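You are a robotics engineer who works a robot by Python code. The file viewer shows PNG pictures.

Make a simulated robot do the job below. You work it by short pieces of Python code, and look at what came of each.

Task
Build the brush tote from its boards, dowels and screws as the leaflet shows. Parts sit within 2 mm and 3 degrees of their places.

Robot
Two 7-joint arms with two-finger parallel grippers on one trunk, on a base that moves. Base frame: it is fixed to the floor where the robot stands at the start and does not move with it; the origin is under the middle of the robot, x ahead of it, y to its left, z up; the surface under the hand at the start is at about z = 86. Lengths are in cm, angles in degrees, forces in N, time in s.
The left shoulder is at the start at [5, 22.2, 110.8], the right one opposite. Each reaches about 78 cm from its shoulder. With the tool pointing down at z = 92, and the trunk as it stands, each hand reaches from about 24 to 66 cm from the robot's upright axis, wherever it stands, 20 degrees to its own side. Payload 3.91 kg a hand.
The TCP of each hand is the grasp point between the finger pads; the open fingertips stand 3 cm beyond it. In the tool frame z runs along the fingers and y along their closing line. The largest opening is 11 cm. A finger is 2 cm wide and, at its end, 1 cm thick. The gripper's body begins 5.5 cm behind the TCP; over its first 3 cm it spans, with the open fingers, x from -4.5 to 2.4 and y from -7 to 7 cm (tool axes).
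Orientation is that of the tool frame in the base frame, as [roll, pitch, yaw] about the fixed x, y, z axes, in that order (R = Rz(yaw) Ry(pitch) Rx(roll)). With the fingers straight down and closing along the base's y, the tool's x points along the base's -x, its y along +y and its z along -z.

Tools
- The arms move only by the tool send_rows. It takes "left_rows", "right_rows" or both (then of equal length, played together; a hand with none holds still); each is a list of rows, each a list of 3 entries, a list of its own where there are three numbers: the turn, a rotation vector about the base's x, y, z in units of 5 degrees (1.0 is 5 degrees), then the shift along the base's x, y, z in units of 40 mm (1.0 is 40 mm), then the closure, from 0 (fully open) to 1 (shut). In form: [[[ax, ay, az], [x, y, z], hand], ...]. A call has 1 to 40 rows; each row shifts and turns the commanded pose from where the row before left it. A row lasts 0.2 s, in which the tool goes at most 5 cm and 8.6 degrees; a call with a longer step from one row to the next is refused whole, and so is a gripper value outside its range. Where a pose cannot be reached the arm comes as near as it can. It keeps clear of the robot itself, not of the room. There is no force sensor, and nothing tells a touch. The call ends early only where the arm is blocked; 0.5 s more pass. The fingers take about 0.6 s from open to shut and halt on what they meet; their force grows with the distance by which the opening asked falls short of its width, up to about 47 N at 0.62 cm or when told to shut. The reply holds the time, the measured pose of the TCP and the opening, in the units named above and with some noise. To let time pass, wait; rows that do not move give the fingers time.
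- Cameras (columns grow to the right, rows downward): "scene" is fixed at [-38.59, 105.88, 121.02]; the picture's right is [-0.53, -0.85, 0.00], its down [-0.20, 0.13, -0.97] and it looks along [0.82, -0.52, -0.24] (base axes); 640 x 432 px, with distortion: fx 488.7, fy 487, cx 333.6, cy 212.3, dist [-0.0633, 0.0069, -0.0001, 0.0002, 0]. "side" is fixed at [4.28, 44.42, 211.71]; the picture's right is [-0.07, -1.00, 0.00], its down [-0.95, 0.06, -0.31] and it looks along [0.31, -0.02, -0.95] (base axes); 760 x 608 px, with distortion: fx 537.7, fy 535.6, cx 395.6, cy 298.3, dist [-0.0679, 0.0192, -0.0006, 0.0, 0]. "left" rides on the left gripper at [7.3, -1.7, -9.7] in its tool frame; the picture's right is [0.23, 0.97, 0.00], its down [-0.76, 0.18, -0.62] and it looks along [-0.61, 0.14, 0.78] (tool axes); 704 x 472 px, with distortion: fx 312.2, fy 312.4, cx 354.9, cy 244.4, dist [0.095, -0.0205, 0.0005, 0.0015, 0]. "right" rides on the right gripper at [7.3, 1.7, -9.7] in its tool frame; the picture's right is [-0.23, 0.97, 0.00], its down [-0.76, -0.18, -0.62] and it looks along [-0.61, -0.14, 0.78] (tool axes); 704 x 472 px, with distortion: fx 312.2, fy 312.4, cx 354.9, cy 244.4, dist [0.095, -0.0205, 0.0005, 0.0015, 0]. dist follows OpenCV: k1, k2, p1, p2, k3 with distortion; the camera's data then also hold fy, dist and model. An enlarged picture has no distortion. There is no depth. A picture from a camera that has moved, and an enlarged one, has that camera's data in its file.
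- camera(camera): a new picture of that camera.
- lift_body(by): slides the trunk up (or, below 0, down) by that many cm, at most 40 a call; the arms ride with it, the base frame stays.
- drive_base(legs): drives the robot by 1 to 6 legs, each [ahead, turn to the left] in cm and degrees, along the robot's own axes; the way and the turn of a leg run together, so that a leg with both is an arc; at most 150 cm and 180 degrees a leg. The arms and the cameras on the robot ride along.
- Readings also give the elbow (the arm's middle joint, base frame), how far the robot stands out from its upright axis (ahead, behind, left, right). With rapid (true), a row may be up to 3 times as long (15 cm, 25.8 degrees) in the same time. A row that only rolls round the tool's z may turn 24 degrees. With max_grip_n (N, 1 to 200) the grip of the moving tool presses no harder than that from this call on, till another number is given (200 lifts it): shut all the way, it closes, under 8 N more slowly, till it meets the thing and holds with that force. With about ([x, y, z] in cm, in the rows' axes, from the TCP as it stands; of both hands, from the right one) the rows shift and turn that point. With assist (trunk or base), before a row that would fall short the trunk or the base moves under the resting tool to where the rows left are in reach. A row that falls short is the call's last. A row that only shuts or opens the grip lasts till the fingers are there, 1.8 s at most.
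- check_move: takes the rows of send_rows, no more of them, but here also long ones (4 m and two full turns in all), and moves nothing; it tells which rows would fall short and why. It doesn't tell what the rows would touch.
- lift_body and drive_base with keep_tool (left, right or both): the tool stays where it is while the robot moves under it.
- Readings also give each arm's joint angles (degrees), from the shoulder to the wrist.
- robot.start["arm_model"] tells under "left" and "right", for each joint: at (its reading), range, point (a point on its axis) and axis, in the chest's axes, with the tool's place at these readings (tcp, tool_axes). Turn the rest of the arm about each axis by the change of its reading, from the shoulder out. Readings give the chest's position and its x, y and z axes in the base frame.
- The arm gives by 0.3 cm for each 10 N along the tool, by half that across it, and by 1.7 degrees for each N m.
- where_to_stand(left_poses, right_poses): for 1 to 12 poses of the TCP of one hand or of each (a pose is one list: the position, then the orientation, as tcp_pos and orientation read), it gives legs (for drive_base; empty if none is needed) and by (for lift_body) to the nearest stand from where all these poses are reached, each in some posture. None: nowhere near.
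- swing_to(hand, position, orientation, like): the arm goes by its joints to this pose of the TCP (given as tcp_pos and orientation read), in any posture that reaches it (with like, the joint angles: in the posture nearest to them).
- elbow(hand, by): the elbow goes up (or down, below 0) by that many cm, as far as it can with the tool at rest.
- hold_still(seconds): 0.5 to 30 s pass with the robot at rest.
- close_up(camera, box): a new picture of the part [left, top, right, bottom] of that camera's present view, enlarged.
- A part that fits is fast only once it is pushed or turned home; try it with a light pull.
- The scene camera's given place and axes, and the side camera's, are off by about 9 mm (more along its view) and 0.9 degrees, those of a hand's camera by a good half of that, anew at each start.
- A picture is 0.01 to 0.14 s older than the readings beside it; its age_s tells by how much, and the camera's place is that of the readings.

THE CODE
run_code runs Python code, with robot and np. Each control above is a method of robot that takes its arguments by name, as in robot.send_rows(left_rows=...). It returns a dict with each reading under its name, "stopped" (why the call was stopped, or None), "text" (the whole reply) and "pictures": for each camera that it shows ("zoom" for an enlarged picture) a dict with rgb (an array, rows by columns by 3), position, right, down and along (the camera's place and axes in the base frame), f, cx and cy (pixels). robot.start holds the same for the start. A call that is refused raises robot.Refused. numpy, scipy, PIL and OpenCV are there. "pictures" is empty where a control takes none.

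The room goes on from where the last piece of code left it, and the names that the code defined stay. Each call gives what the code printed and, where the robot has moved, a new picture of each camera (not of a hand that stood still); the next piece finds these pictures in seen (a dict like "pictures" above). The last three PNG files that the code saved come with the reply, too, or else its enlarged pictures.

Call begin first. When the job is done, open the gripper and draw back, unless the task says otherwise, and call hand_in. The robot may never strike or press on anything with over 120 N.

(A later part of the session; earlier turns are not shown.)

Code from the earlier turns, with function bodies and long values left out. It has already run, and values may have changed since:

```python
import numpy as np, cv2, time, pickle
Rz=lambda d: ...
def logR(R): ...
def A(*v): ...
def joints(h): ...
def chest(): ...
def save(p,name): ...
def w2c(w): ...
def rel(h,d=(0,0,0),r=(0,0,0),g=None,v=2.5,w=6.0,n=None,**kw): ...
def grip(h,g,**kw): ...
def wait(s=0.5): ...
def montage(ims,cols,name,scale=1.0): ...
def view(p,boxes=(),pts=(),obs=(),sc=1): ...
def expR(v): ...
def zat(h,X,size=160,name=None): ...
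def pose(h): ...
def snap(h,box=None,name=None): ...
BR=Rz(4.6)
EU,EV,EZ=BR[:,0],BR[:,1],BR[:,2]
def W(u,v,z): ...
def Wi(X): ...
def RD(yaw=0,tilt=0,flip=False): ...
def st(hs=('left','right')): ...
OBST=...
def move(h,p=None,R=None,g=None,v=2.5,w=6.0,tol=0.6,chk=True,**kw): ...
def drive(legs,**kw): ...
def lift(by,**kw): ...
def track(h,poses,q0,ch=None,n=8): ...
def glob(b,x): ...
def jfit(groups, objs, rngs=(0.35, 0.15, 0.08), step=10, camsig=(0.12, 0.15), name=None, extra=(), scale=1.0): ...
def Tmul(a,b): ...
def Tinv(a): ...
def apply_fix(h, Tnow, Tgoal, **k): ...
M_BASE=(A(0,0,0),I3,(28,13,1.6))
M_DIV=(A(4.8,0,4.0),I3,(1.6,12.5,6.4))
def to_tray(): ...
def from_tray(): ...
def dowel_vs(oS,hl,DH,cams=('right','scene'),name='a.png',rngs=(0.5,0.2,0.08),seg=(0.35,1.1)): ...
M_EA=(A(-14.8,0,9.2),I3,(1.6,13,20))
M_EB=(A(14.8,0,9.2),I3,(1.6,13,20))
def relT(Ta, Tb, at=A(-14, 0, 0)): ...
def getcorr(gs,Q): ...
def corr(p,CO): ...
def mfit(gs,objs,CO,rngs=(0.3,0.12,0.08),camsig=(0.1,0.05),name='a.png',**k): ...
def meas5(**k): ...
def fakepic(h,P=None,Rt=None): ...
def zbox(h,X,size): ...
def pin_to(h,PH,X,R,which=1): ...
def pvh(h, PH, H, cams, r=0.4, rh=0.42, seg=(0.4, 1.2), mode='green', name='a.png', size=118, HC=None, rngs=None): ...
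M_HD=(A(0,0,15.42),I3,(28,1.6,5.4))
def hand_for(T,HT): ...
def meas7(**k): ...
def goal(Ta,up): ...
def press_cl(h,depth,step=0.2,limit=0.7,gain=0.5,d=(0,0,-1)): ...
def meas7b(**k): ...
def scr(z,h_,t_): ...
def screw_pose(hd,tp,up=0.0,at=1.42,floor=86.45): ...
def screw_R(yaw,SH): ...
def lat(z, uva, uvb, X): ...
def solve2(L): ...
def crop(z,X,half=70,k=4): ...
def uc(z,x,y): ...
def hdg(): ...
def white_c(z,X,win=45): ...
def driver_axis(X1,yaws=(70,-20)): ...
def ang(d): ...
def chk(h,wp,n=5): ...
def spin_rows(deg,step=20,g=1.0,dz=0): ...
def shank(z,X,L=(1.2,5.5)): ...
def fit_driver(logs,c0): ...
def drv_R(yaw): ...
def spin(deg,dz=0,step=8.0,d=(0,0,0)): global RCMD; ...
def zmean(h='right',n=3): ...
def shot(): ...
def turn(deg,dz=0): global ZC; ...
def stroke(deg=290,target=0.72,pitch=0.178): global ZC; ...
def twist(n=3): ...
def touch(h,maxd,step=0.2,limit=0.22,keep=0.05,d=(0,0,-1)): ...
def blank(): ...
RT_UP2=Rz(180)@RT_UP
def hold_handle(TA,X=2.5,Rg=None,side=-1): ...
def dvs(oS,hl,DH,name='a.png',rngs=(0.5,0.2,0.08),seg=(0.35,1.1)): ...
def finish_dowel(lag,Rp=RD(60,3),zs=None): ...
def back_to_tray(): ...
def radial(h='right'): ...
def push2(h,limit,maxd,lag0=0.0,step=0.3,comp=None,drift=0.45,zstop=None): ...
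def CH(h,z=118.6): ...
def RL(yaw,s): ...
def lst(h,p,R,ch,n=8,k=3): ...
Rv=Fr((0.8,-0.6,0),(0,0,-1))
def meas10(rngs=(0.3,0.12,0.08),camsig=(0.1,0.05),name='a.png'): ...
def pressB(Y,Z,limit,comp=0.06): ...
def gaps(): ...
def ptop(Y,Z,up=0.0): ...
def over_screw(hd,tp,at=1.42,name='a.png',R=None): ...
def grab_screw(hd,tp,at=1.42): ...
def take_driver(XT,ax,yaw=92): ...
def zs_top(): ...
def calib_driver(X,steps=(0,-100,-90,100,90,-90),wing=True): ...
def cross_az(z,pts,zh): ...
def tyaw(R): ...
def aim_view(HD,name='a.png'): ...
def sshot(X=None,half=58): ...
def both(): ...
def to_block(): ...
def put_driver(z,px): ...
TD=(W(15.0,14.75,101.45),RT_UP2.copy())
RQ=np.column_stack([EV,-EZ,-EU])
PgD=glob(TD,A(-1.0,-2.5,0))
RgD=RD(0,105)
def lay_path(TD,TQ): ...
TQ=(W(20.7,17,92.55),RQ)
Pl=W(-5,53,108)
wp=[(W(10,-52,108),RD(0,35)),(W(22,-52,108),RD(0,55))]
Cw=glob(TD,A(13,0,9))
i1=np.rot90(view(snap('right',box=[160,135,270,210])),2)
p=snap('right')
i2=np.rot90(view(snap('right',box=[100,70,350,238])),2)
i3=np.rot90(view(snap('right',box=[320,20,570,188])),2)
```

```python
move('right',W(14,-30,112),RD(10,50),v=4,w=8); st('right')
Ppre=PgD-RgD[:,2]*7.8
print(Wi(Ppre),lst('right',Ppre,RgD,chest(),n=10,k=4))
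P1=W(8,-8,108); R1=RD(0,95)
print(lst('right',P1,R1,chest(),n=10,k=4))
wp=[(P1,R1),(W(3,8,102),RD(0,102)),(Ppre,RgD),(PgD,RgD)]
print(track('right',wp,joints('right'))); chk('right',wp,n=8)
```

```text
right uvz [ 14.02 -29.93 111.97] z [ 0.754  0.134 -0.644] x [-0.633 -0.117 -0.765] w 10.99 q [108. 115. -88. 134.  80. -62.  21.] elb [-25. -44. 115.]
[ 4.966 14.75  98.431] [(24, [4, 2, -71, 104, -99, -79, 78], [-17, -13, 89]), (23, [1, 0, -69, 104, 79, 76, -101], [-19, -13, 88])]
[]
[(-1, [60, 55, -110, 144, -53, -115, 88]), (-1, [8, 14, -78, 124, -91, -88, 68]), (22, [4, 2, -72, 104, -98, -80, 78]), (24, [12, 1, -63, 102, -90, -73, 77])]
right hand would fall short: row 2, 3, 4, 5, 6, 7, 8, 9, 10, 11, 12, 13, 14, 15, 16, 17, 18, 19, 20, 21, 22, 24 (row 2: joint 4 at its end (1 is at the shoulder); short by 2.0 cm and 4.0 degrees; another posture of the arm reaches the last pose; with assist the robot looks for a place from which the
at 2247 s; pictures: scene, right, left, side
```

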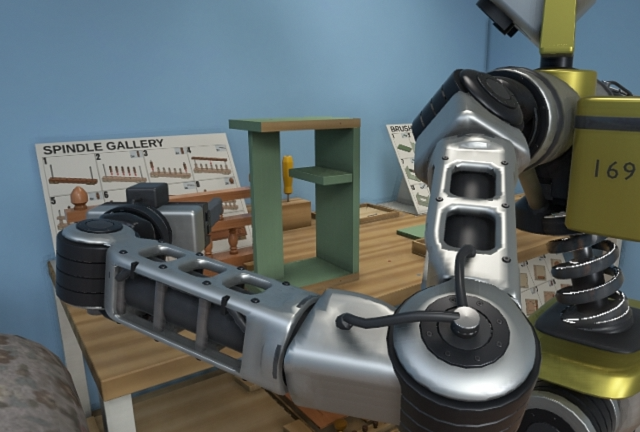

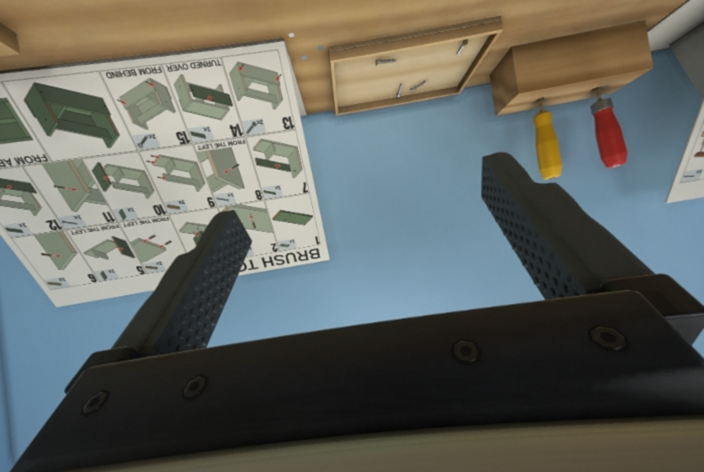

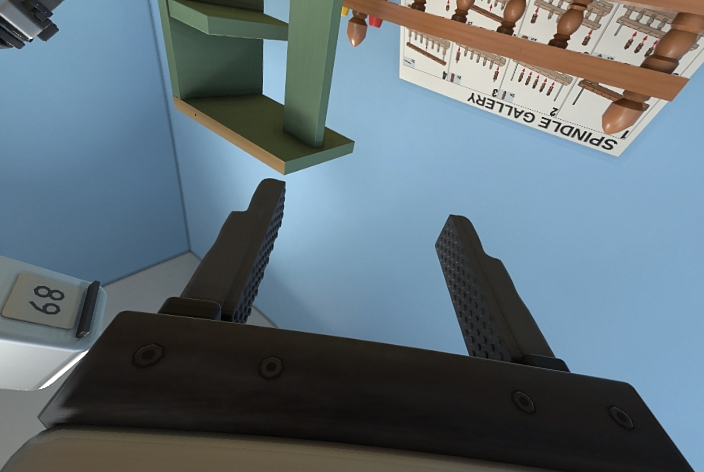

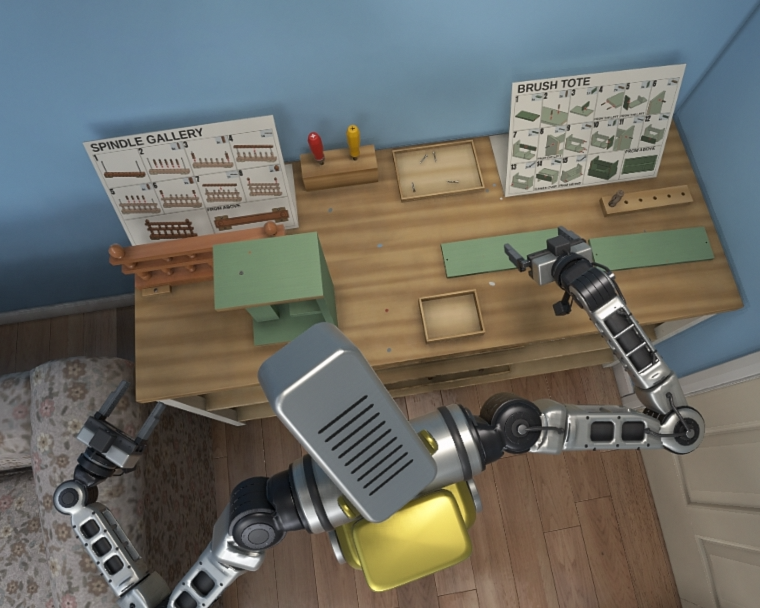

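```python
wp=[(W(27,-12,103),RD(10,80)),(W(16,0,100.5),RD(0,100)),(W(4,6,99.5),RD(0,105)),(Ppre,RgD)]
print(track('right',wp+[(PgD,RgD)],joints('right')))
if chk('right',wp+[(PgD,RgD)],n=8):
    for p_,R_ in wp: move('right',p_,R_,g=w2c(4.2),v=3,w=7); st('right')
    wait(); p=snap('right'); oF=dict(T=TD,boxes=[M_EA,M_BASE,M_DIV,M_HD,M_EB],sig=A(.4,.4,.2,.1,.1,.8))
    Ts,Q=jfit([[p]],[oF],rngs=(0.6,0.3,0.15,0.08),camsig=(0.01,0.01),name='a.png'); relT(TD,Ts[0],at=A(0,-5,0))
```

```text
[(6, [81, 70, -106, 125, -17, -57, 105]), (15, [44, 38, -91, 124, -56, -99, 92]), (17, [9, 20, -79, 122, -92, -89, 77]), (24, [5, 2, -72, 104, -98, -80, 78]), (24, [12, 1, -63, 102, -89, -73, 77])]
every row is in reach
right uvz [ 26.9  -11.93 102.88] z [ 0.97   0.168 -0.175] x [-0.173 -0.027 -0.985] w 4.25 q [  89.   69. -115.  125.  -17.  -58.  109.] elb [ -3. -39. 117.]
right uvz [ 15.98  -0.22 100.64] z [0.985 0.    0.175] x [ 0.175 -0.004 -0.985] w 4.25 q [  62.   36. -109.  126.  -47. -110.  100.] elb [  5. -27. 105.]
right uvz [ 4.03  6.24 99.63] z [ 0.967 -0.002  0.256] x [ 0.256  0.001 -0.967] w 4.25 q [  26.   21.  -94.  122.  -83. -106.   76.] elb [ -6. -21.  92.]
right uvz [ 4.86 14.61 98.32] z [0.966 0.007 0.26 ] x [ 0.26   0.003 -0.966] w 4.25 q [ 22.   5. -87. 105. -84. -98.  78.] elb [ -8. -14.  90.]
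  jfit edges 191 pins 0 holes 0 med 0.027 inl 0.79
  off [-0.396  0.079  0.143] turn [ 0.07 -0.09 -1.  ]
at 2255 s; pictures: scene, right, side, a.png
```

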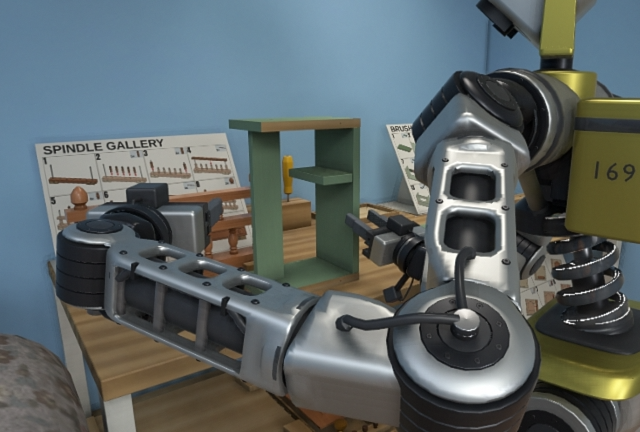

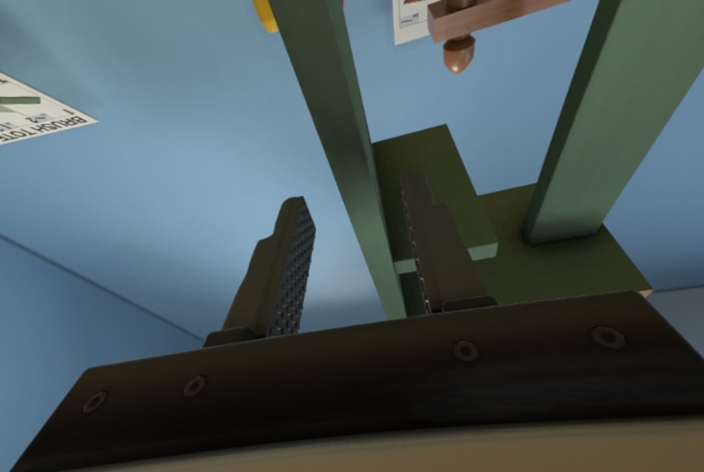

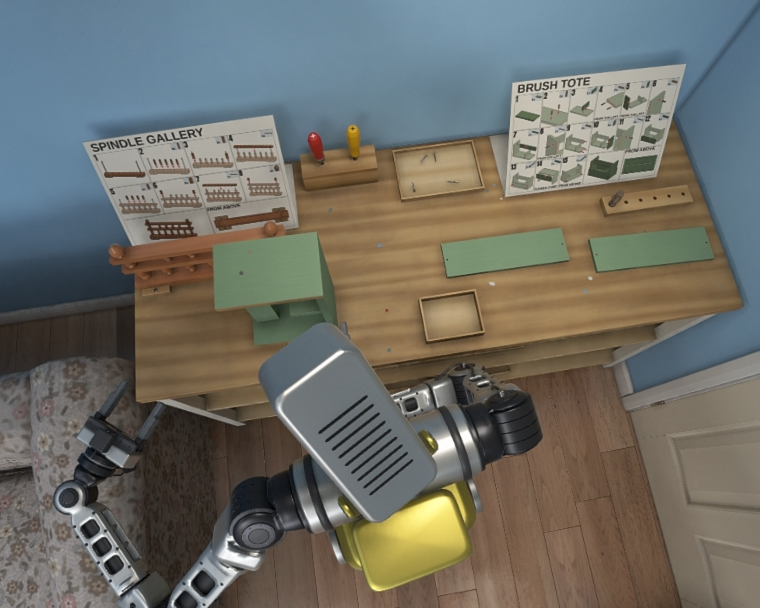

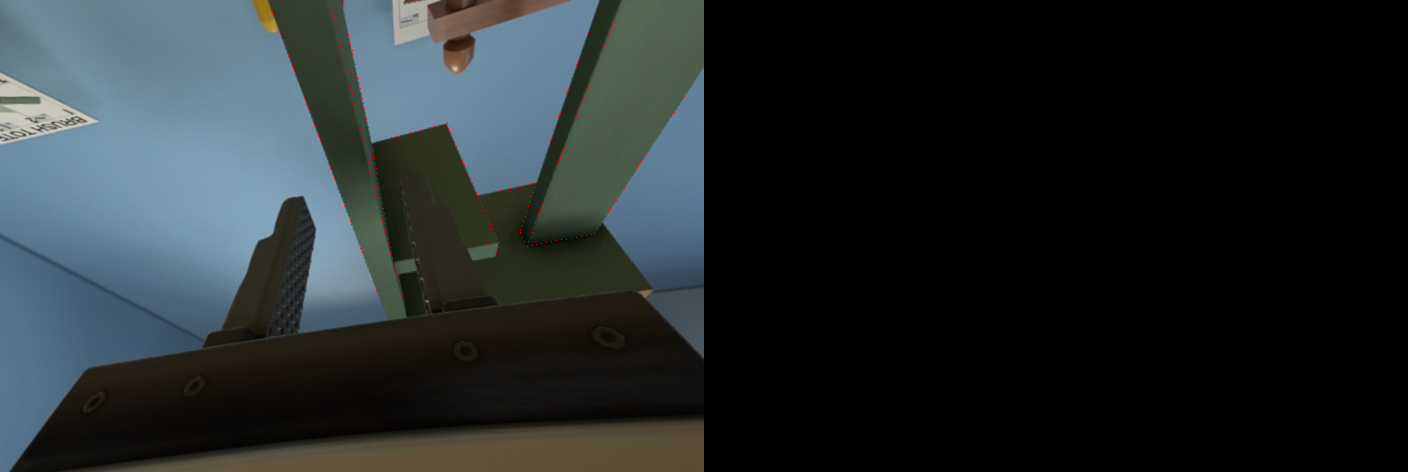

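```python
lift(123-chest()[0][2],keep_tool='both'); st('right')
p=snap('right'); oF['T']=Ts[0]; Ts,Q=jfit([[p]],[oF],rngs=(0.4,0.15,0.08),camsig=(0.01,0.01)); 
yw=logR(Ts[0][1]@RT_UP2.T)[2]; TD=(Ts[0][0].copy(),Rz(yw)@RT_UP2); print(Wi(TD[0]),yw)
PgD=glob(TD,A(-1.0,-2.7,0)); RgD=Rz(yw)@RD(0,105)
move('right',PgD-RgD[:,2]*4,RgD,v=1.2); st('right'); move('right',PgD,RgD,v=1); wait(); st('right')
p=snap('right'); oF['T']=TD; Ts,Q=jfit([[p]],[oF],rngs=(0.3,0.15,0.08),camsig=(0.01,0.01),name='a.png'); relT(TD,Ts[0],at=A(0,-3,0))
HT=Tmul(Tinv((PgD,RgD)),TD); LP=lay_path(TD,TQ); hp=[hand_for(T,HT) for T in LP]
t=track('right',hp,joints('right'),n=4); print(t); chk('right',hp,n=4)
```

```text
chest [-28.4   6.  122.7] None
right uvz [ 4.83 14.58 98.31] z [0.966 0.008 0.26 ] x [ 0.26   0.004 -0.966] w 4.25 q [ 20.   6. -88.  96. -86. -98.  87.] elb [ -9. -14.  95.]
  jfit edges 190 pins 0 holes 0 med 0.025 inl 0.79
[ 14.582  14.745 101.582] -0.9657751565816932
right uvz [ 7.96 14.82 99.45] z [ 0.966 -0.02   0.258] x [ 0.258 -0.005 -0.966] w 4.25 q [ 22.   5. -84.  96. -83. -96.  86.] elb [ -8. -13.  95.]
right uvz [ 11.79  14.82 100.61] z [ 0.966 -0.017  0.258] x [ 0.258 -0.004 -0.966] w 4.25 q [ 26.   6. -81.  94. -78. -92.  87.] elb [ -6. -14.  96.]
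  jfit edges 114 pins 0 holes 0 med 0.011 inl 0.90
  off [ 0.066 -0.092  0.062] turn [ 0.08 -0.16  0.04]
[(25, [21, 5, -74, 98, -83, -86, 82]), (29, [9, 12, -73, 112, -92, -84, 78]), (25, [19, 33, -71, 119, -78, -55, 97]), (26, [38, 42, -76, 108, -100, -30, 146]), (-1, [92, 15, -147, 81, -96, -74, 172]), (-1, [112, 17, -147, 96, -99, -44, 172]), (-1, [134, -1, -147, 103, -99, -32, 172]), (-1, [155, -23, -147, 105, -101, -35, 172]), (-1, [139, -23, -147, 100, -99, -25, 172])]
right hand would fall short: row 19, 20 (row 19: joint 7 at its end (1 is at the shoulder); short by 1.2 cm and 7.0 degrees; another posture of the arm reaches the last pose; with assist the robot looks for a place from which the rows are in reach)
at 2259 s; pictures: scene, right, side, a.png
```

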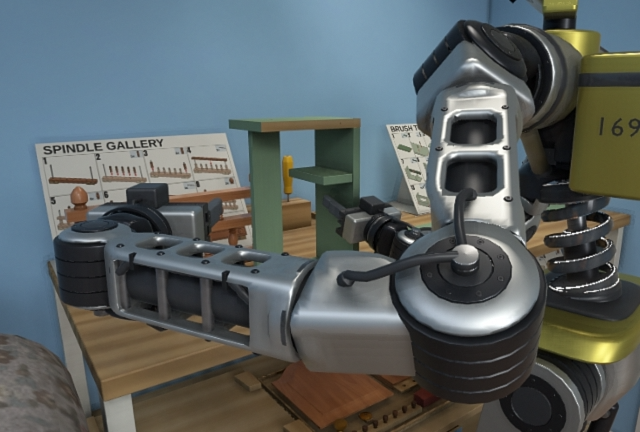

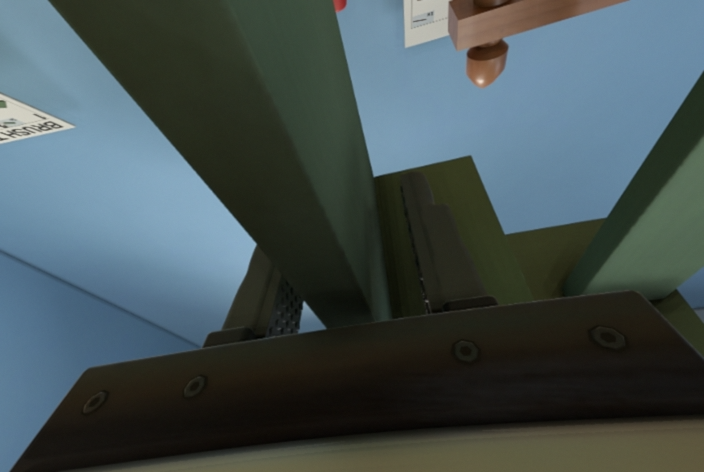

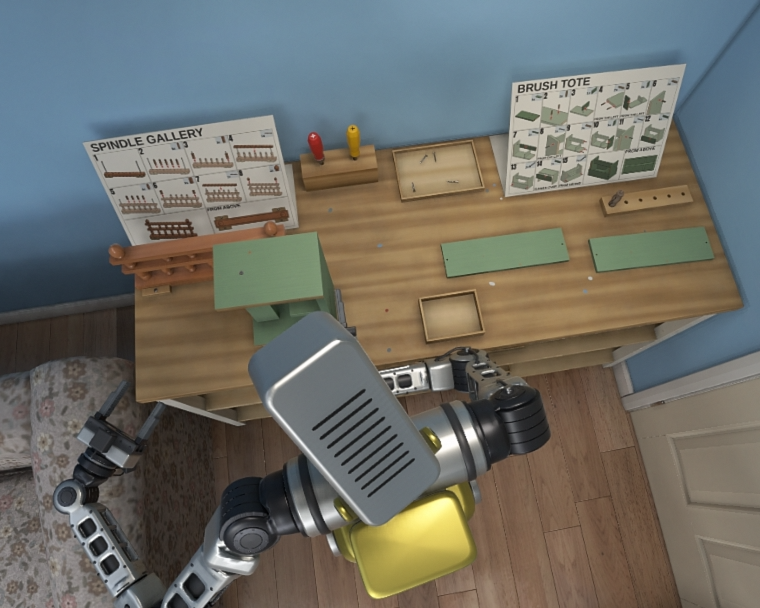

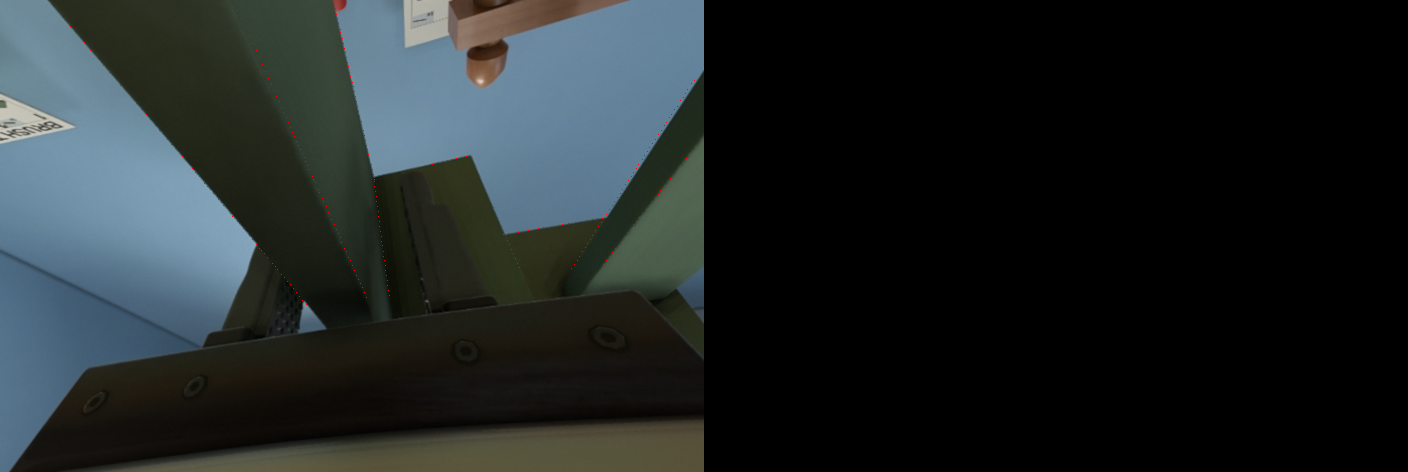

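```python
def tote_pts(ymin=-6.5,ymax=6.5):
    P=[]
    for x in np.linspace(-15.6,15.6,9):
        for y in (ymin,0,ymax):
            for z_ in np.linspace(-0.8,19.2,6): P.append((x,y,z_))
    return np.array(P)
def tote_clear(T,pts=None):
    X=T[0]+(tote_pts() if pts is None else pts)@T[1].T; U=(X-W(0,0,0))@BR; res={}
    for k,b_ in OBST.items():
        if k in('asm','boards'): continue
        lo=A(b_[0],b_[2],b_[4]); hi=A(b_[1],b_[3],b_[5]); d=np.maximum(np.maximum(lo-U,U-hi),0); res[k]=np.linalg.norm(d,axis=1).min()
    res['trunk']=np.linalg.norm(U[:,:2]-Wi(chest()[0])[:2],axis=1).min()-16
    return res
def path_clear(h,hp,HT,pts=None,n=5,a=None):
    a=a or pose(h); out=[]
    for b_ in hp:
        m={}
        for t in np.linspace(0,1,n+1)[1:]:
            T=Tmul((a[0]+t*(b_[0]-a[0]),expR(t*logR(b_[1]@a[1].T))@a[1]),HT)
            for k,v in tote_clear(T,pts).items(): m[k]=min(m.get(k,99),v)
        out.append({k:round(float(v),1) for k,v in m.items() if v<5}); a=b_
    return out
PQ,RQh=hand_for(TQ,HT); print(Wi(PQ),BR.T@RQh[:,2])
for nm,mid_ in (('a',[(W(9,9,103.5),RD(10,105)),(W(13,8,104),RD(45,100)),(W(14,9,107),RD(50,65)),(W(16,10,108),RD(60,30)),(W(19,13,104),RD(80,15))]),
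                ('b',[(W(9,7,104),RD(10,103)),(W(13,5,106),RD(30,85)),(W(14,4,109),RD(40,50)),(W(16,7,108),RD(55,20)),(W(19,13,104),RD(80,15))])):
    hp=[(PgD+EZ*2.5,RgD)]+mid_+[(PQ+EZ*5,RQh),(PQ+EZ*1,RQh)]
    print(nm,path_clear('right',hp,HT)); print(track('right',hp,joints('right'),n=5)); chk('right',hp,n=5)
```

```text
[20.7  16.   95.25] [-0.     0.259 -0.966]
a [{'bench': 0.4, 'gallery': 3.6}, {'bench': 2.4, 'gallery': 4.7}, {'bench': 2.4}, {'bench': 2.1, 'gallery': 3.7, 'trunk': 4.8}, {'bench': 4.2, 'gallery': 0.0, 'trunk': 3.9}, {'gallery': 0.0}, {'bench': 4.8, 'gallery': 2.6}, {'bench': 0.8, 'gallery': 3.5}]
[(25, [20, 4, -73, 98, -84, -84, 82]), (27, [12, 21, -72, 117, -85, -74, 84]), (20, [24, 46, -69, 123, -72, -37, 108]), (9, [63, 50, -81, 134, 16, -50, 62]), (12, [89, 37, -86, 114, 76, -67, 29]), (35, [88, 23, -89, 89, 89, -75, -3]), (38, [84, 15, -89, 77, 89, -74, -19]), (37, [79, 14, -90, 75, 85, -71, -20])]
every row is in reach
b [{'bench': 0.4, 'gallery': 3.6}, {'bench': 2.4, 'gallery': 4.7}, {'bench': 2.5}, {'bench': 3.1, 'gallery': 4.2, 'trunk': 3.7}, {'gallery': 0.0, 'trunk': 3.3}, {'gallery': 0.0}, {'bench': 4.8, 'gallery': 2.6}, {'bench': 0.8, 'gallery': 3.5}]
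[(25, [20, 4, -73, 98, -84, -84, 82]), (22, [11, 25, -71, 122, -82, -74, 82]), (6, [21, 44, -60, 138, -34, -57, 70]), (2, [52, 47, -55, 138, 40, -78, 48]), (10, [75, 34, -66, 112, 74, -91, 28]), (27, [80, 22, -78, 89, 81, -83, -4]), (33, [79, 15, -82, 77, 83, -78, -19]), (37, [76, 14, -85, 75, 82, -74, -20])]
every row is in reach
at 2259 s; pictures: scene, side
```

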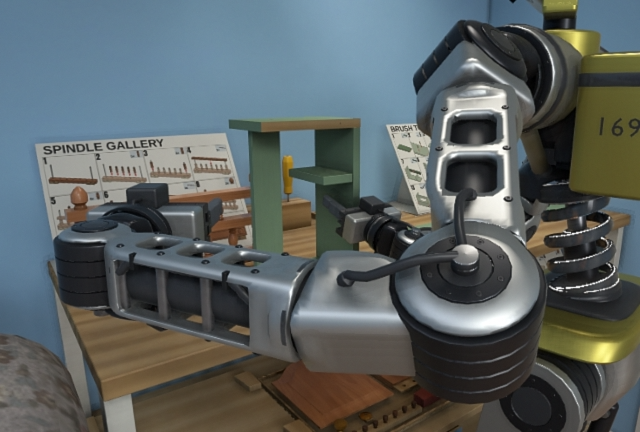

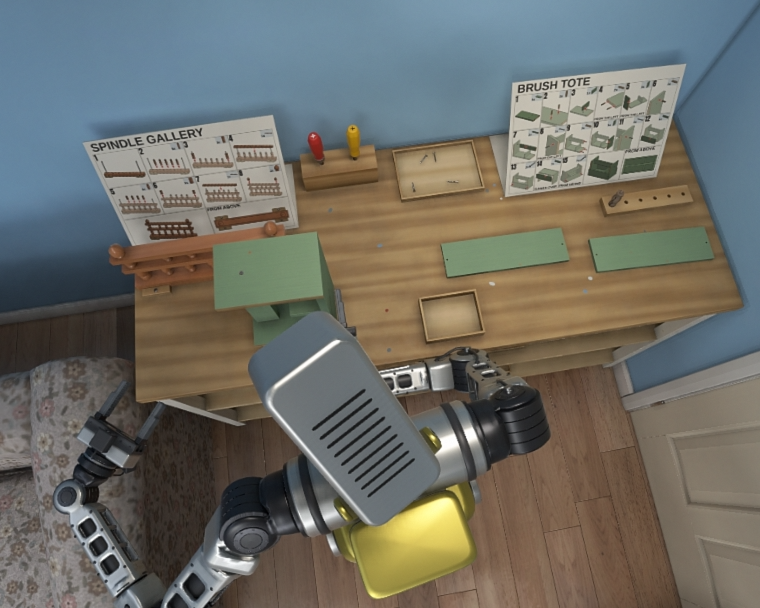

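```python
mid_=[(W(9,9,103.5),RD(10,105)),(W(14,8,104),RD(52,100)),(W(15,8,106),RD(64,66)),(W(16,9,107),RD(78,34)),(W(19,13,103),RD(88,15))]
hp=[(PgD+EZ*2.5,RgD)]+mid_+[(PQ+EZ*5,RQh),(PQ+EZ*1,RQh)]
print(path_clear('right',hp,HT)); print(track('right',hp,joints('right'),n=5)); chk('right',hp,n=5)
```

```text
[{'bench': 0.4, 'gallery': 3.6}, {'bench': 2.4, 'gallery': 4.7}, {'bench': 2.4}, {'bench': 1.5, 'gallery': 4.1, 'trunk': 5.0}, {'bench': 3.0, 'gallery': 3.0}, {'gallery': 4.4}, {'bench': 4.8, 'gallery': 3.5}, {'bench': 0.8, 'gallery': 3.5}]
[(25, [20, 4, -73, 98, -84, -84, 82]), (27, [12, 21, -72, 117, -85, -74, 84]), (20, [27, 49, -68, 120, -80, -28, 122]), (16, [87, 56, -108, 127, 15, -21, 67]), (-1, [139, 14, -147, 113, 12, 14, 109]), (-1, [122, 6, -141, 88, -36, 40, 147]), (9, [109, 6, -129, 77, -52, 48, 151]), (17, [100, 8, -124, 75, -62, 48, 155])]
right hand would fall short: row 24 (row 24: joint 3 at its end (1 is at the shoulder); short by 0.3 cm and 7.0 degrees; another posture of the arm reaches the last pose; with assist the robot looks for a place from which the rows are in reach)
at 2259 s; pictures: scene, side
```

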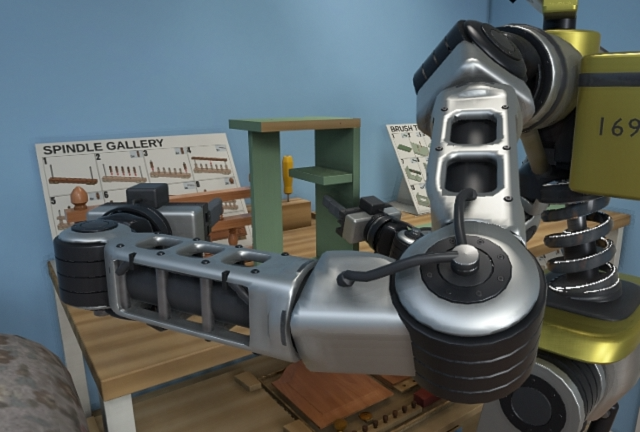

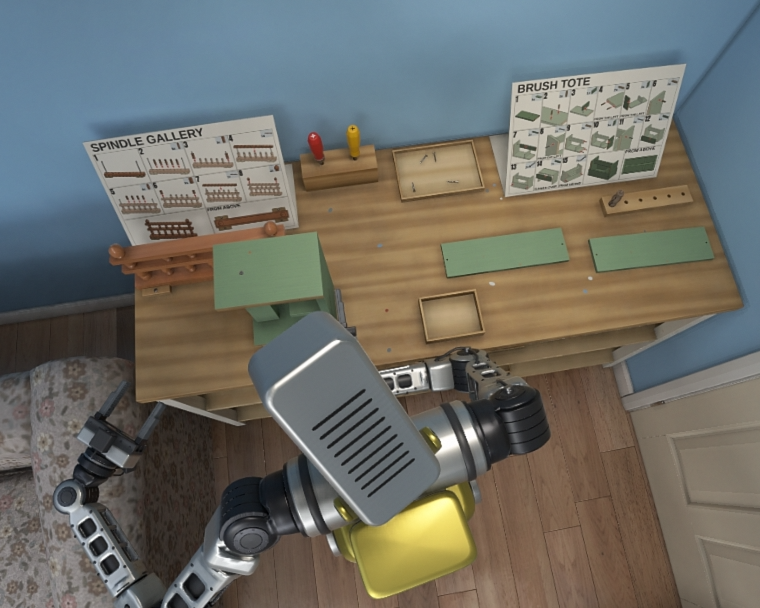

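```python
mid_=[(W(9,9,103.5),RD(10,105)),(W(13,7,104),RD(45,100)),(W(14,6,107),RD(50,66)),(W(14,6,108),RD(62,42)),(W(16,9,106),RD(82,22))]
hp=[(PgD+EZ*2.5,RgD)]+mid_+[(PQ+EZ*6-EU*1,RQh),(PQ+EZ*1,RQh)]
print(path_clear('right',hp,HT)); print(track('right',hp,joints('right'),n=5)); chk('right',hp,n=5)
```

```text
[{'bench': 0.4, 'gallery': 3.6}, {'bench': 2.4, 'gallery': 4.7}, {'bench': 2.4}, {'bench': 2.1, 'trunk': 4.3}, {'bench': 4.0, 'gallery': 1.4, 'trunk': 2.9}, {'gallery': 2.2, 'tray2': 5.0, 'trunk': 4.0}, {'gallery': 4.5}, {'bench': 0.8, 'gallery': 3.5}]
[(25, [20, 4, -73, 98, -84, -84, 82]), (27, [12, 21, -72, 117, -85, -74, 84]), (19, [24, 48, -69, 124, -73, -37, 110]), (7, [63, 58, -82, 137, 15, -44, 63]), (8, [86, 53, -88, 128, 68, -53, 29]), (20, [90, 36, -89, 105, 91, -69, -2]), (39, [86, 16, -91, 80, 91, -73, -16]), (37, [80, 14, -91, 75, 87, -70, -20])]
every row is in reach
at 2259 s; pictures: scene, side
```

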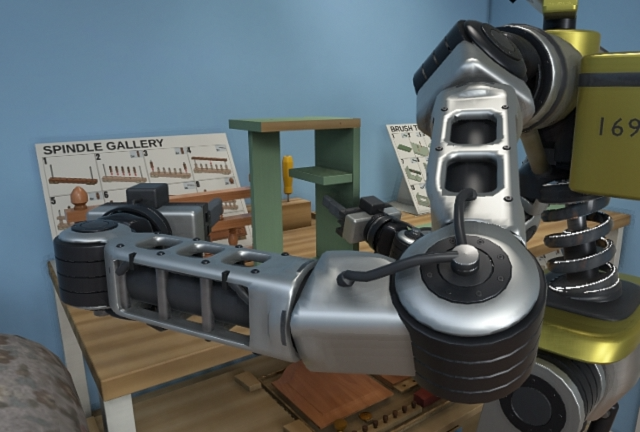

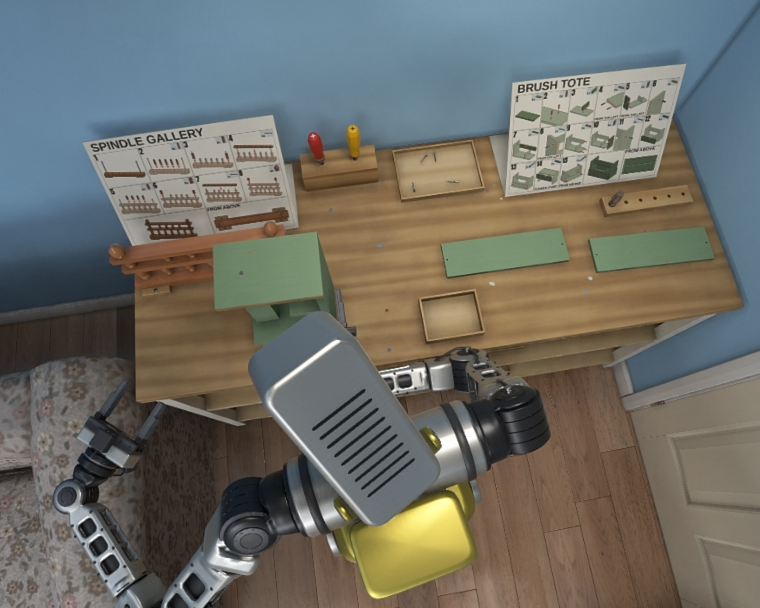

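```python
mid_=[(W(9,9,103.5),RD(10,105)),(W(14,6,104.5),RD(45,100)),(W(17,3,109),RD(50,66)),(W(17,2,111),RD(62,42)),(W(17.5,6,109),RD(82,22))]
hp=[(PgD+EZ*2.5,RgD)]+mid_+[(PQ+EZ*6-EU*1,RQh),(PQ+EZ*1,RQh)]
print(path_clear('right',hp,HT,n=7)); print(track('right',hp,joints('right'),n=5)); chk('right',hp,n=5)
```

```text
[{'bench': 0.3, 'gallery': 3.6}, {'bench': 2.3, 'gallery': 4.4}, {'bench': 2.7}, {'bench': 2.9}, {'gallery': 3.9}, {'gallery': 0.8}, {'gallery': 4.3}, {'bench': 0.8, 'gallery': 3.5}]
[(25, [20, 4, -73, 98, -84, -84, 82]), (27, [12, 21, -72, 117, -85, -74, 84]), (19, [24, 50, -67, 124, -73, -35, 112]), (10, [73, 64, -86, 134, 25, -35, 59]), (12, [96, 59, -92, 123, 83, -50, 16]), (24, [96, 40, -91, 105, 98, -70, -8]), (39, [88, 16, -94, 80, 93, -71, -16]), (37, [81, 14, -93, 75, 88, -69, -20])]
every row is in reach
at 2259 s; pictures: scene, side
```

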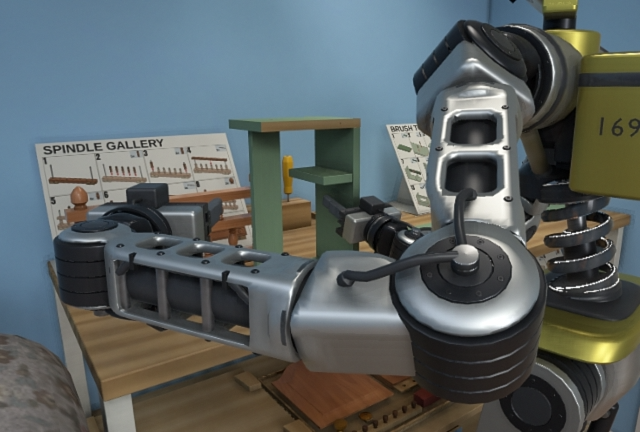

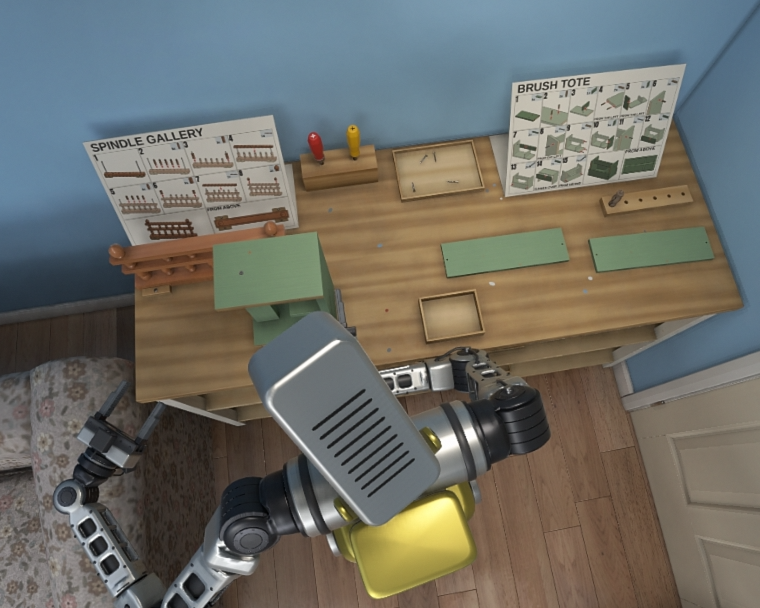

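```python
mid_=[(W(9,9,104),RD(10,105)),(W(14,6,105),RD(45,100)),(W(17,3,109),RD(50,66)),(W(16.5,2,111.5),RD(64,44)),(W(16.5,4,110.5),RD(86,28))]
hp=[(PgD+EZ*2.5,RgD)]+mid_+[(PQ+EZ*6-EU*1,RQh),(PQ+EZ*1.2,RQh)]
print(path_clear('right',hp,HT,n=7)); print([a for a,b in track('right',hp,joints('right'),n=5)])
if chk('right',hp,n=5):
    rel('right',EV*(-0.1),n=1); grip('right',w2c(2.3)); print(grip('right',1.0,max_grip_n=200)); wait()
    rel('right',(0,0,2.5),v=0.6); wait(); st('right')
    p=snap('right'); oF['T']=Tmul(pose('right'),HT); Ts,Q=jfit([[p]],[dict(oF,sig=A(.3,.3,.3,2,2,2))],rngs=(0.4,0.15,0.08),camsig=(0.01,0.01),name='a.png'); relT(oF['T'],Ts[0],at=A(0,-3,0))
```

```text
[{'bench': 0.3, 'gallery': 3.6}, {'bench': 2.4, 'gallery': 4.4}, {'bench': 3.2}, {'bench': 3.4}, {}, {'gallery': 3.0}, {'gallery': 4.5}, {'bench': 1.0, 'gallery': 3.5}]
[25, 26, 18, 10, 11, 23, 39, 37]
every row is in reach
1.58
right uvz [ 11.81  14.67 103.11] z [ 0.966 -0.013  0.26 ] x [ 0.26  -0.01  -0.966] w 1.59 q [ 27.   6. -80.  99. -78. -92.  82.] elb [ -6. -14.  97.]
  jfit edges 127 pins 0 holes 0 med 0.010 inl 0.91
  off [ 0.159 -0.016 -0.108] turn [-0.56 -0.5   0.19]
at 2264 s; pictures: scene, right, left, side, a.png
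```

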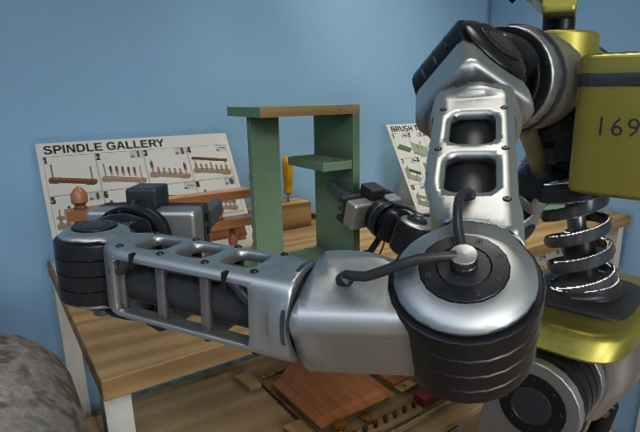

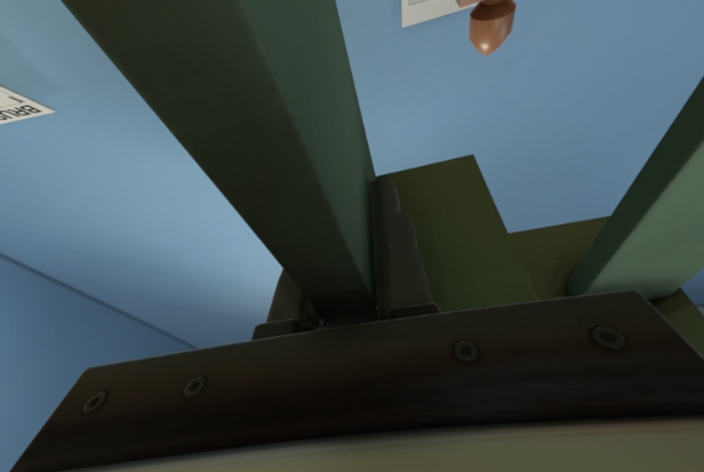

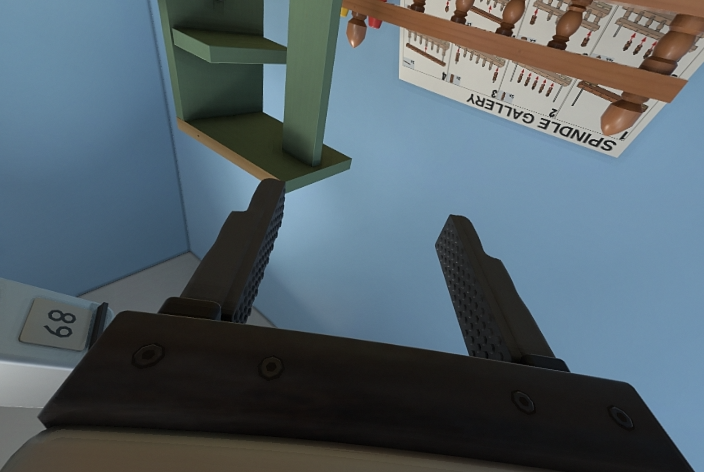

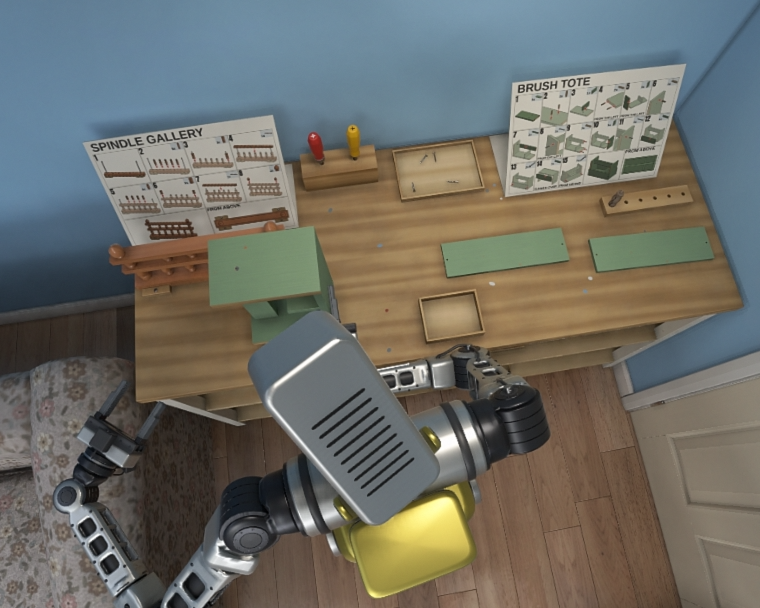

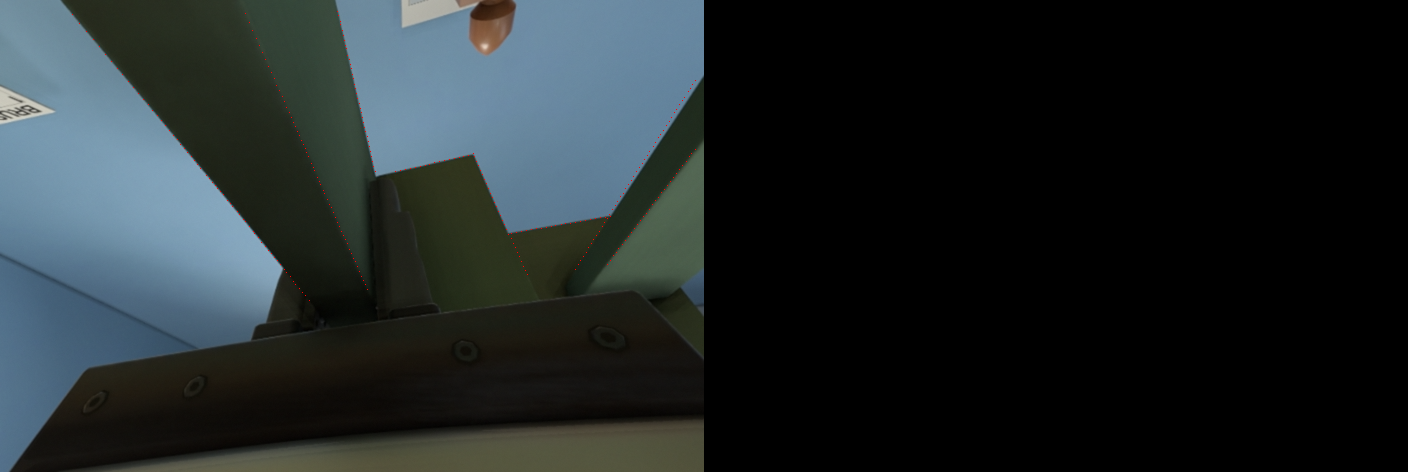

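```python
for p_,R_ in hp[1:4]:
    move('right',p_,R_,v=1.5,w=3.5); st('right')
wait()
```

```text
right uvz [  9.04   9.03 103.92] z [0.951 0.162 0.263] x [ 0.258  0.047 -0.965] w 1.59 q [ 25.  24. -85. 118. -78. -87.  84.] elb [ -6. -23.  98.]
right uvz [ 13.97   6.03 105.11] z [0.697 0.697 0.169] x [ 0.117  0.122 -0.986] w 1.59 q [ 41.  54. -85. 126. -70. -45. 116.] elb [ -3. -35. 108.]
right uvz [ 16.98   2.83 109.01] z [ 0.589  0.706 -0.393] x [-0.252 -0.301 -0.92 ] w 1.59 q [  85.   65. -100.  134.   18.  -32.   69.] elb [ -1. -38. 121.]
at 2273 s; pictures: scene, right, side
```

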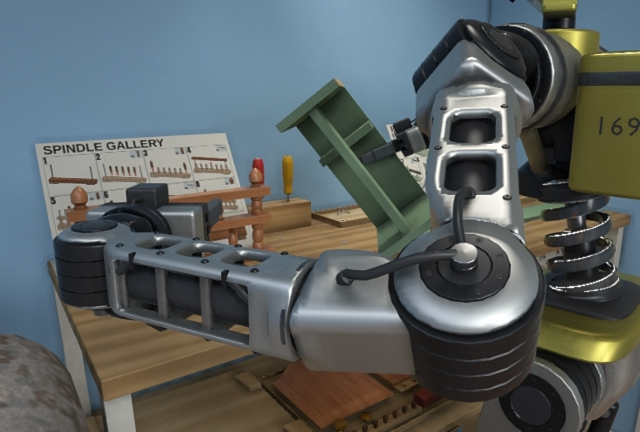

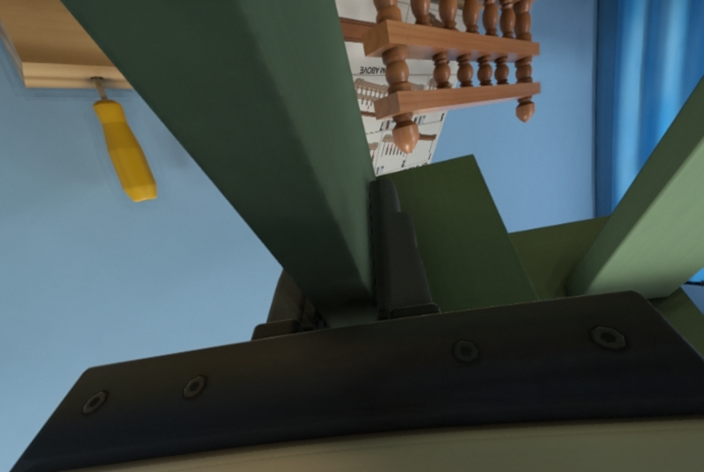

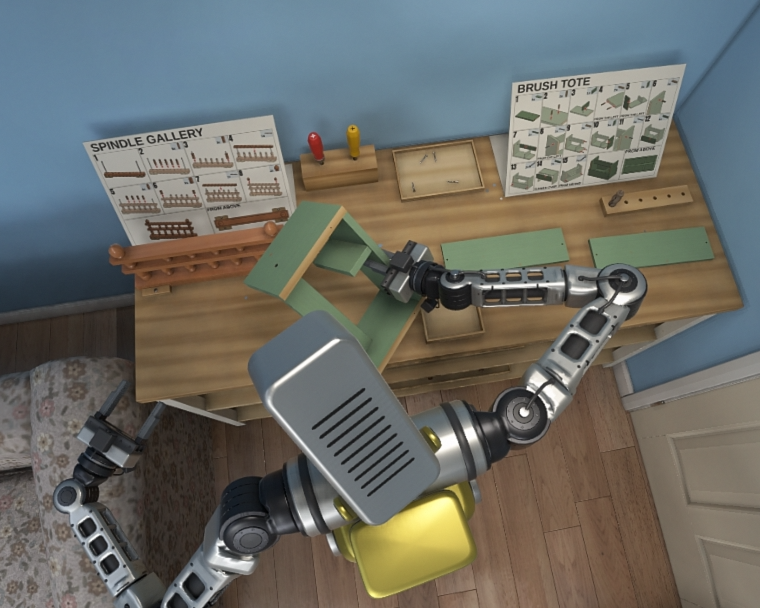

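```python
assert chk('right',hp[4:],n=5)
for p_,R_ in hp[4:-1]+[(PQ+EZ*2.2,RQh)]:
    move('right',p_,R_,v=1.5,w=3.5); st('right')
wait(); p=snap('right'); oF['T']=Tmul(pose('right'),HT); Ts,Q=jfit([[p]],[dict(oF,sig=A(.3,.3,.3,2,2,2))],rngs=(0.4,0.15,0.08),camsig=(0.01,0.01),name='a.png'); relT(TQ,Ts[0],at=A(0,0,9))
```

```text
every row is in reach
right uvz [ 16.77   1.99 111.47] z [ 0.301  0.618 -0.726] x [-0.317 -0.653 -0.688] w 1.59 q [ 116.   58. -116.  124.   90.  -38.   13.] elb [  0. -36. 130.]
right uvz [ 16.44   4.05 110.32] z [ 0.038  0.47  -0.882] x [-0.065 -0.879 -0.472] w 1.59 q [ 114.   46. -111.  110.  113.  -54.  -19.] elb [  4. -31. 131.]
right uvz [ 19.56  16.   101.42] z [-0.002  0.249 -0.969] x [ 0.001 -0.969 -0.249] w 1.59 q [ 103.   13. -114.   80.  112.  -58.  -20.] elb [ 10. -14. 129.]
right uvz [20.82 15.9  97.42] z [-0.003  0.261 -0.965] x [ 0.005 -0.965 -0.261] w 1.59 q [  97.   12. -115.   76.  109.  -55.  -22.] elb [ 10. -14. 126.]
  jfit edges 130 pins 0 holes 0 med 0.004 inl 0.89
  off [ 0.095 -0.146  2.035] turn [0.29 0.   0.53]
at 2284 s; pictures: scene, right, side, a.png
```

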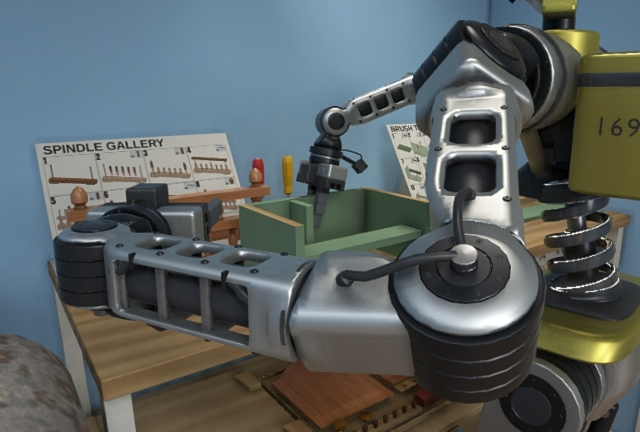

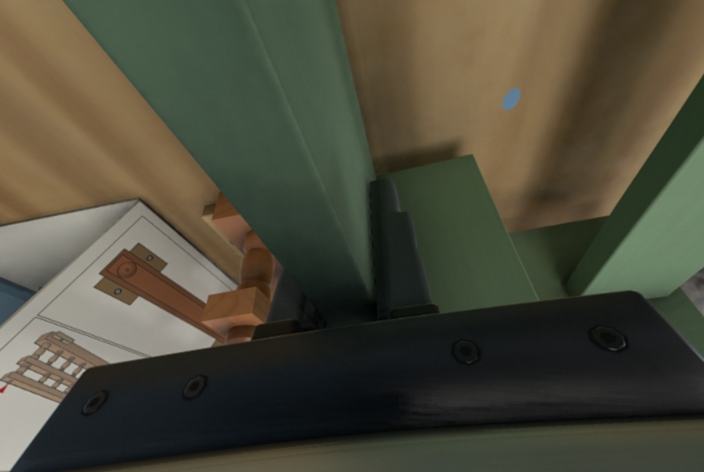

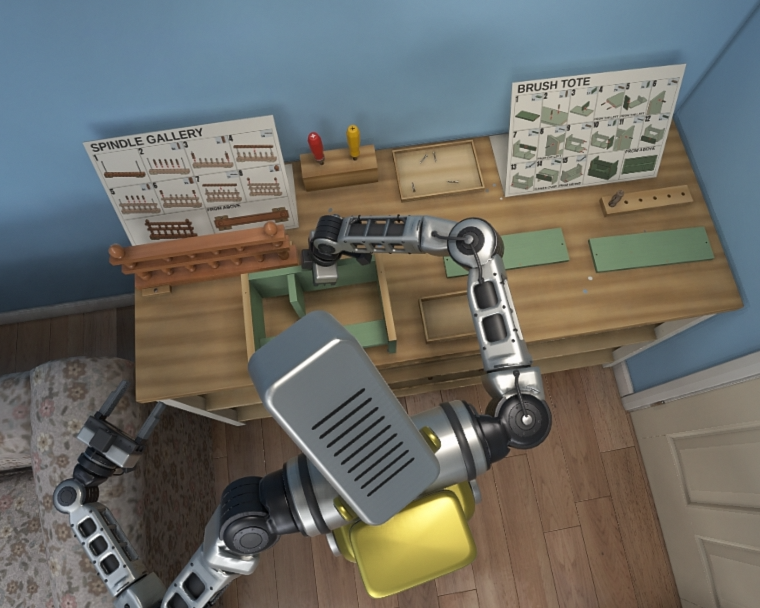

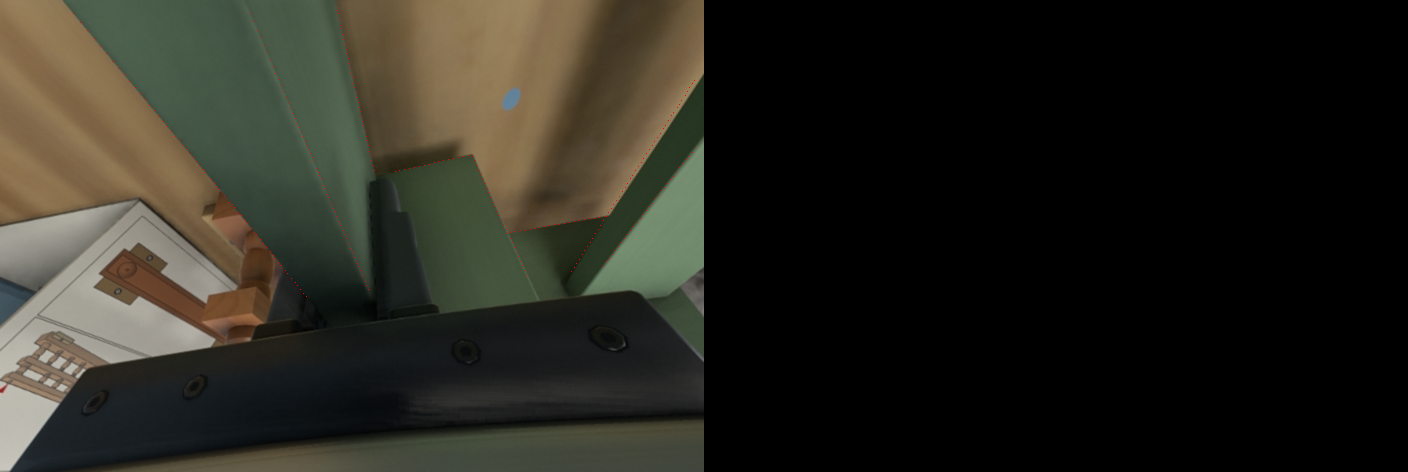

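```python
TQ=(W(20.2,17,92.55),RQ)
apply_fix('right',Ts[0],(TQ[0]+EZ*0.7,TQ[1]),v=0.6,w=1); wait()
touch('right',2.0,step=0.15,limit=0.35,keep=0.2); st('right')
grip('right',w2c(2.2)); grip('right',w2c(3.6)); wait()
Rn=pose('right')[1]; rel('right',-Rn[:,2]*4,v=1); rel('right',(0,0,7),v=2); wait(); st('right')
move('right',W(14,12,114),RD(80,10),g=0.0,v=2,w=5); wait()
p=snap('right'); oF['T']=TQ; Ts,Q=jfit([[p]],[dict(oF,sig=A(.4,.4,.3,.1,.1,1))],rngs=(0.5,0.2,0.08),camsig=(0.01,0.01),name='a.png'); relT(TQ,Ts[0],at=A(0,0,0)); TQ=Ts[0]
```

```text
fix [-0.595  0.063 -1.335] turn [-0.29 -0.   -0.53]
touch: sent 1.35 lag 0.46
right uvz [20.16 16.01 95.24] z [ 0.002  0.259 -0.966] x [-0.007 -0.966 -0.259] w 1.59 q [  97.   11. -118.   77.  109.  -52.  -21.] elb [ 10. -13. 125.]
right uvz [ 20.1   14.94 105.9 ] z [ 0.008  0.256 -0.967] x [-0.005 -0.967 -0.256] w 3.62 q [ 108.   15. -112.   81.  115.  -62.  -21.] elb [  9. -16. 131.]
  jfit edges 189 pins 0 holes 0 med 0.024 inl 0.70
  off [-0.246 -0.003 -0.037] turn [ 0.07 -0.06 -0.33]
at 2299 s; pictures: scene, right, left, side, a.png
```

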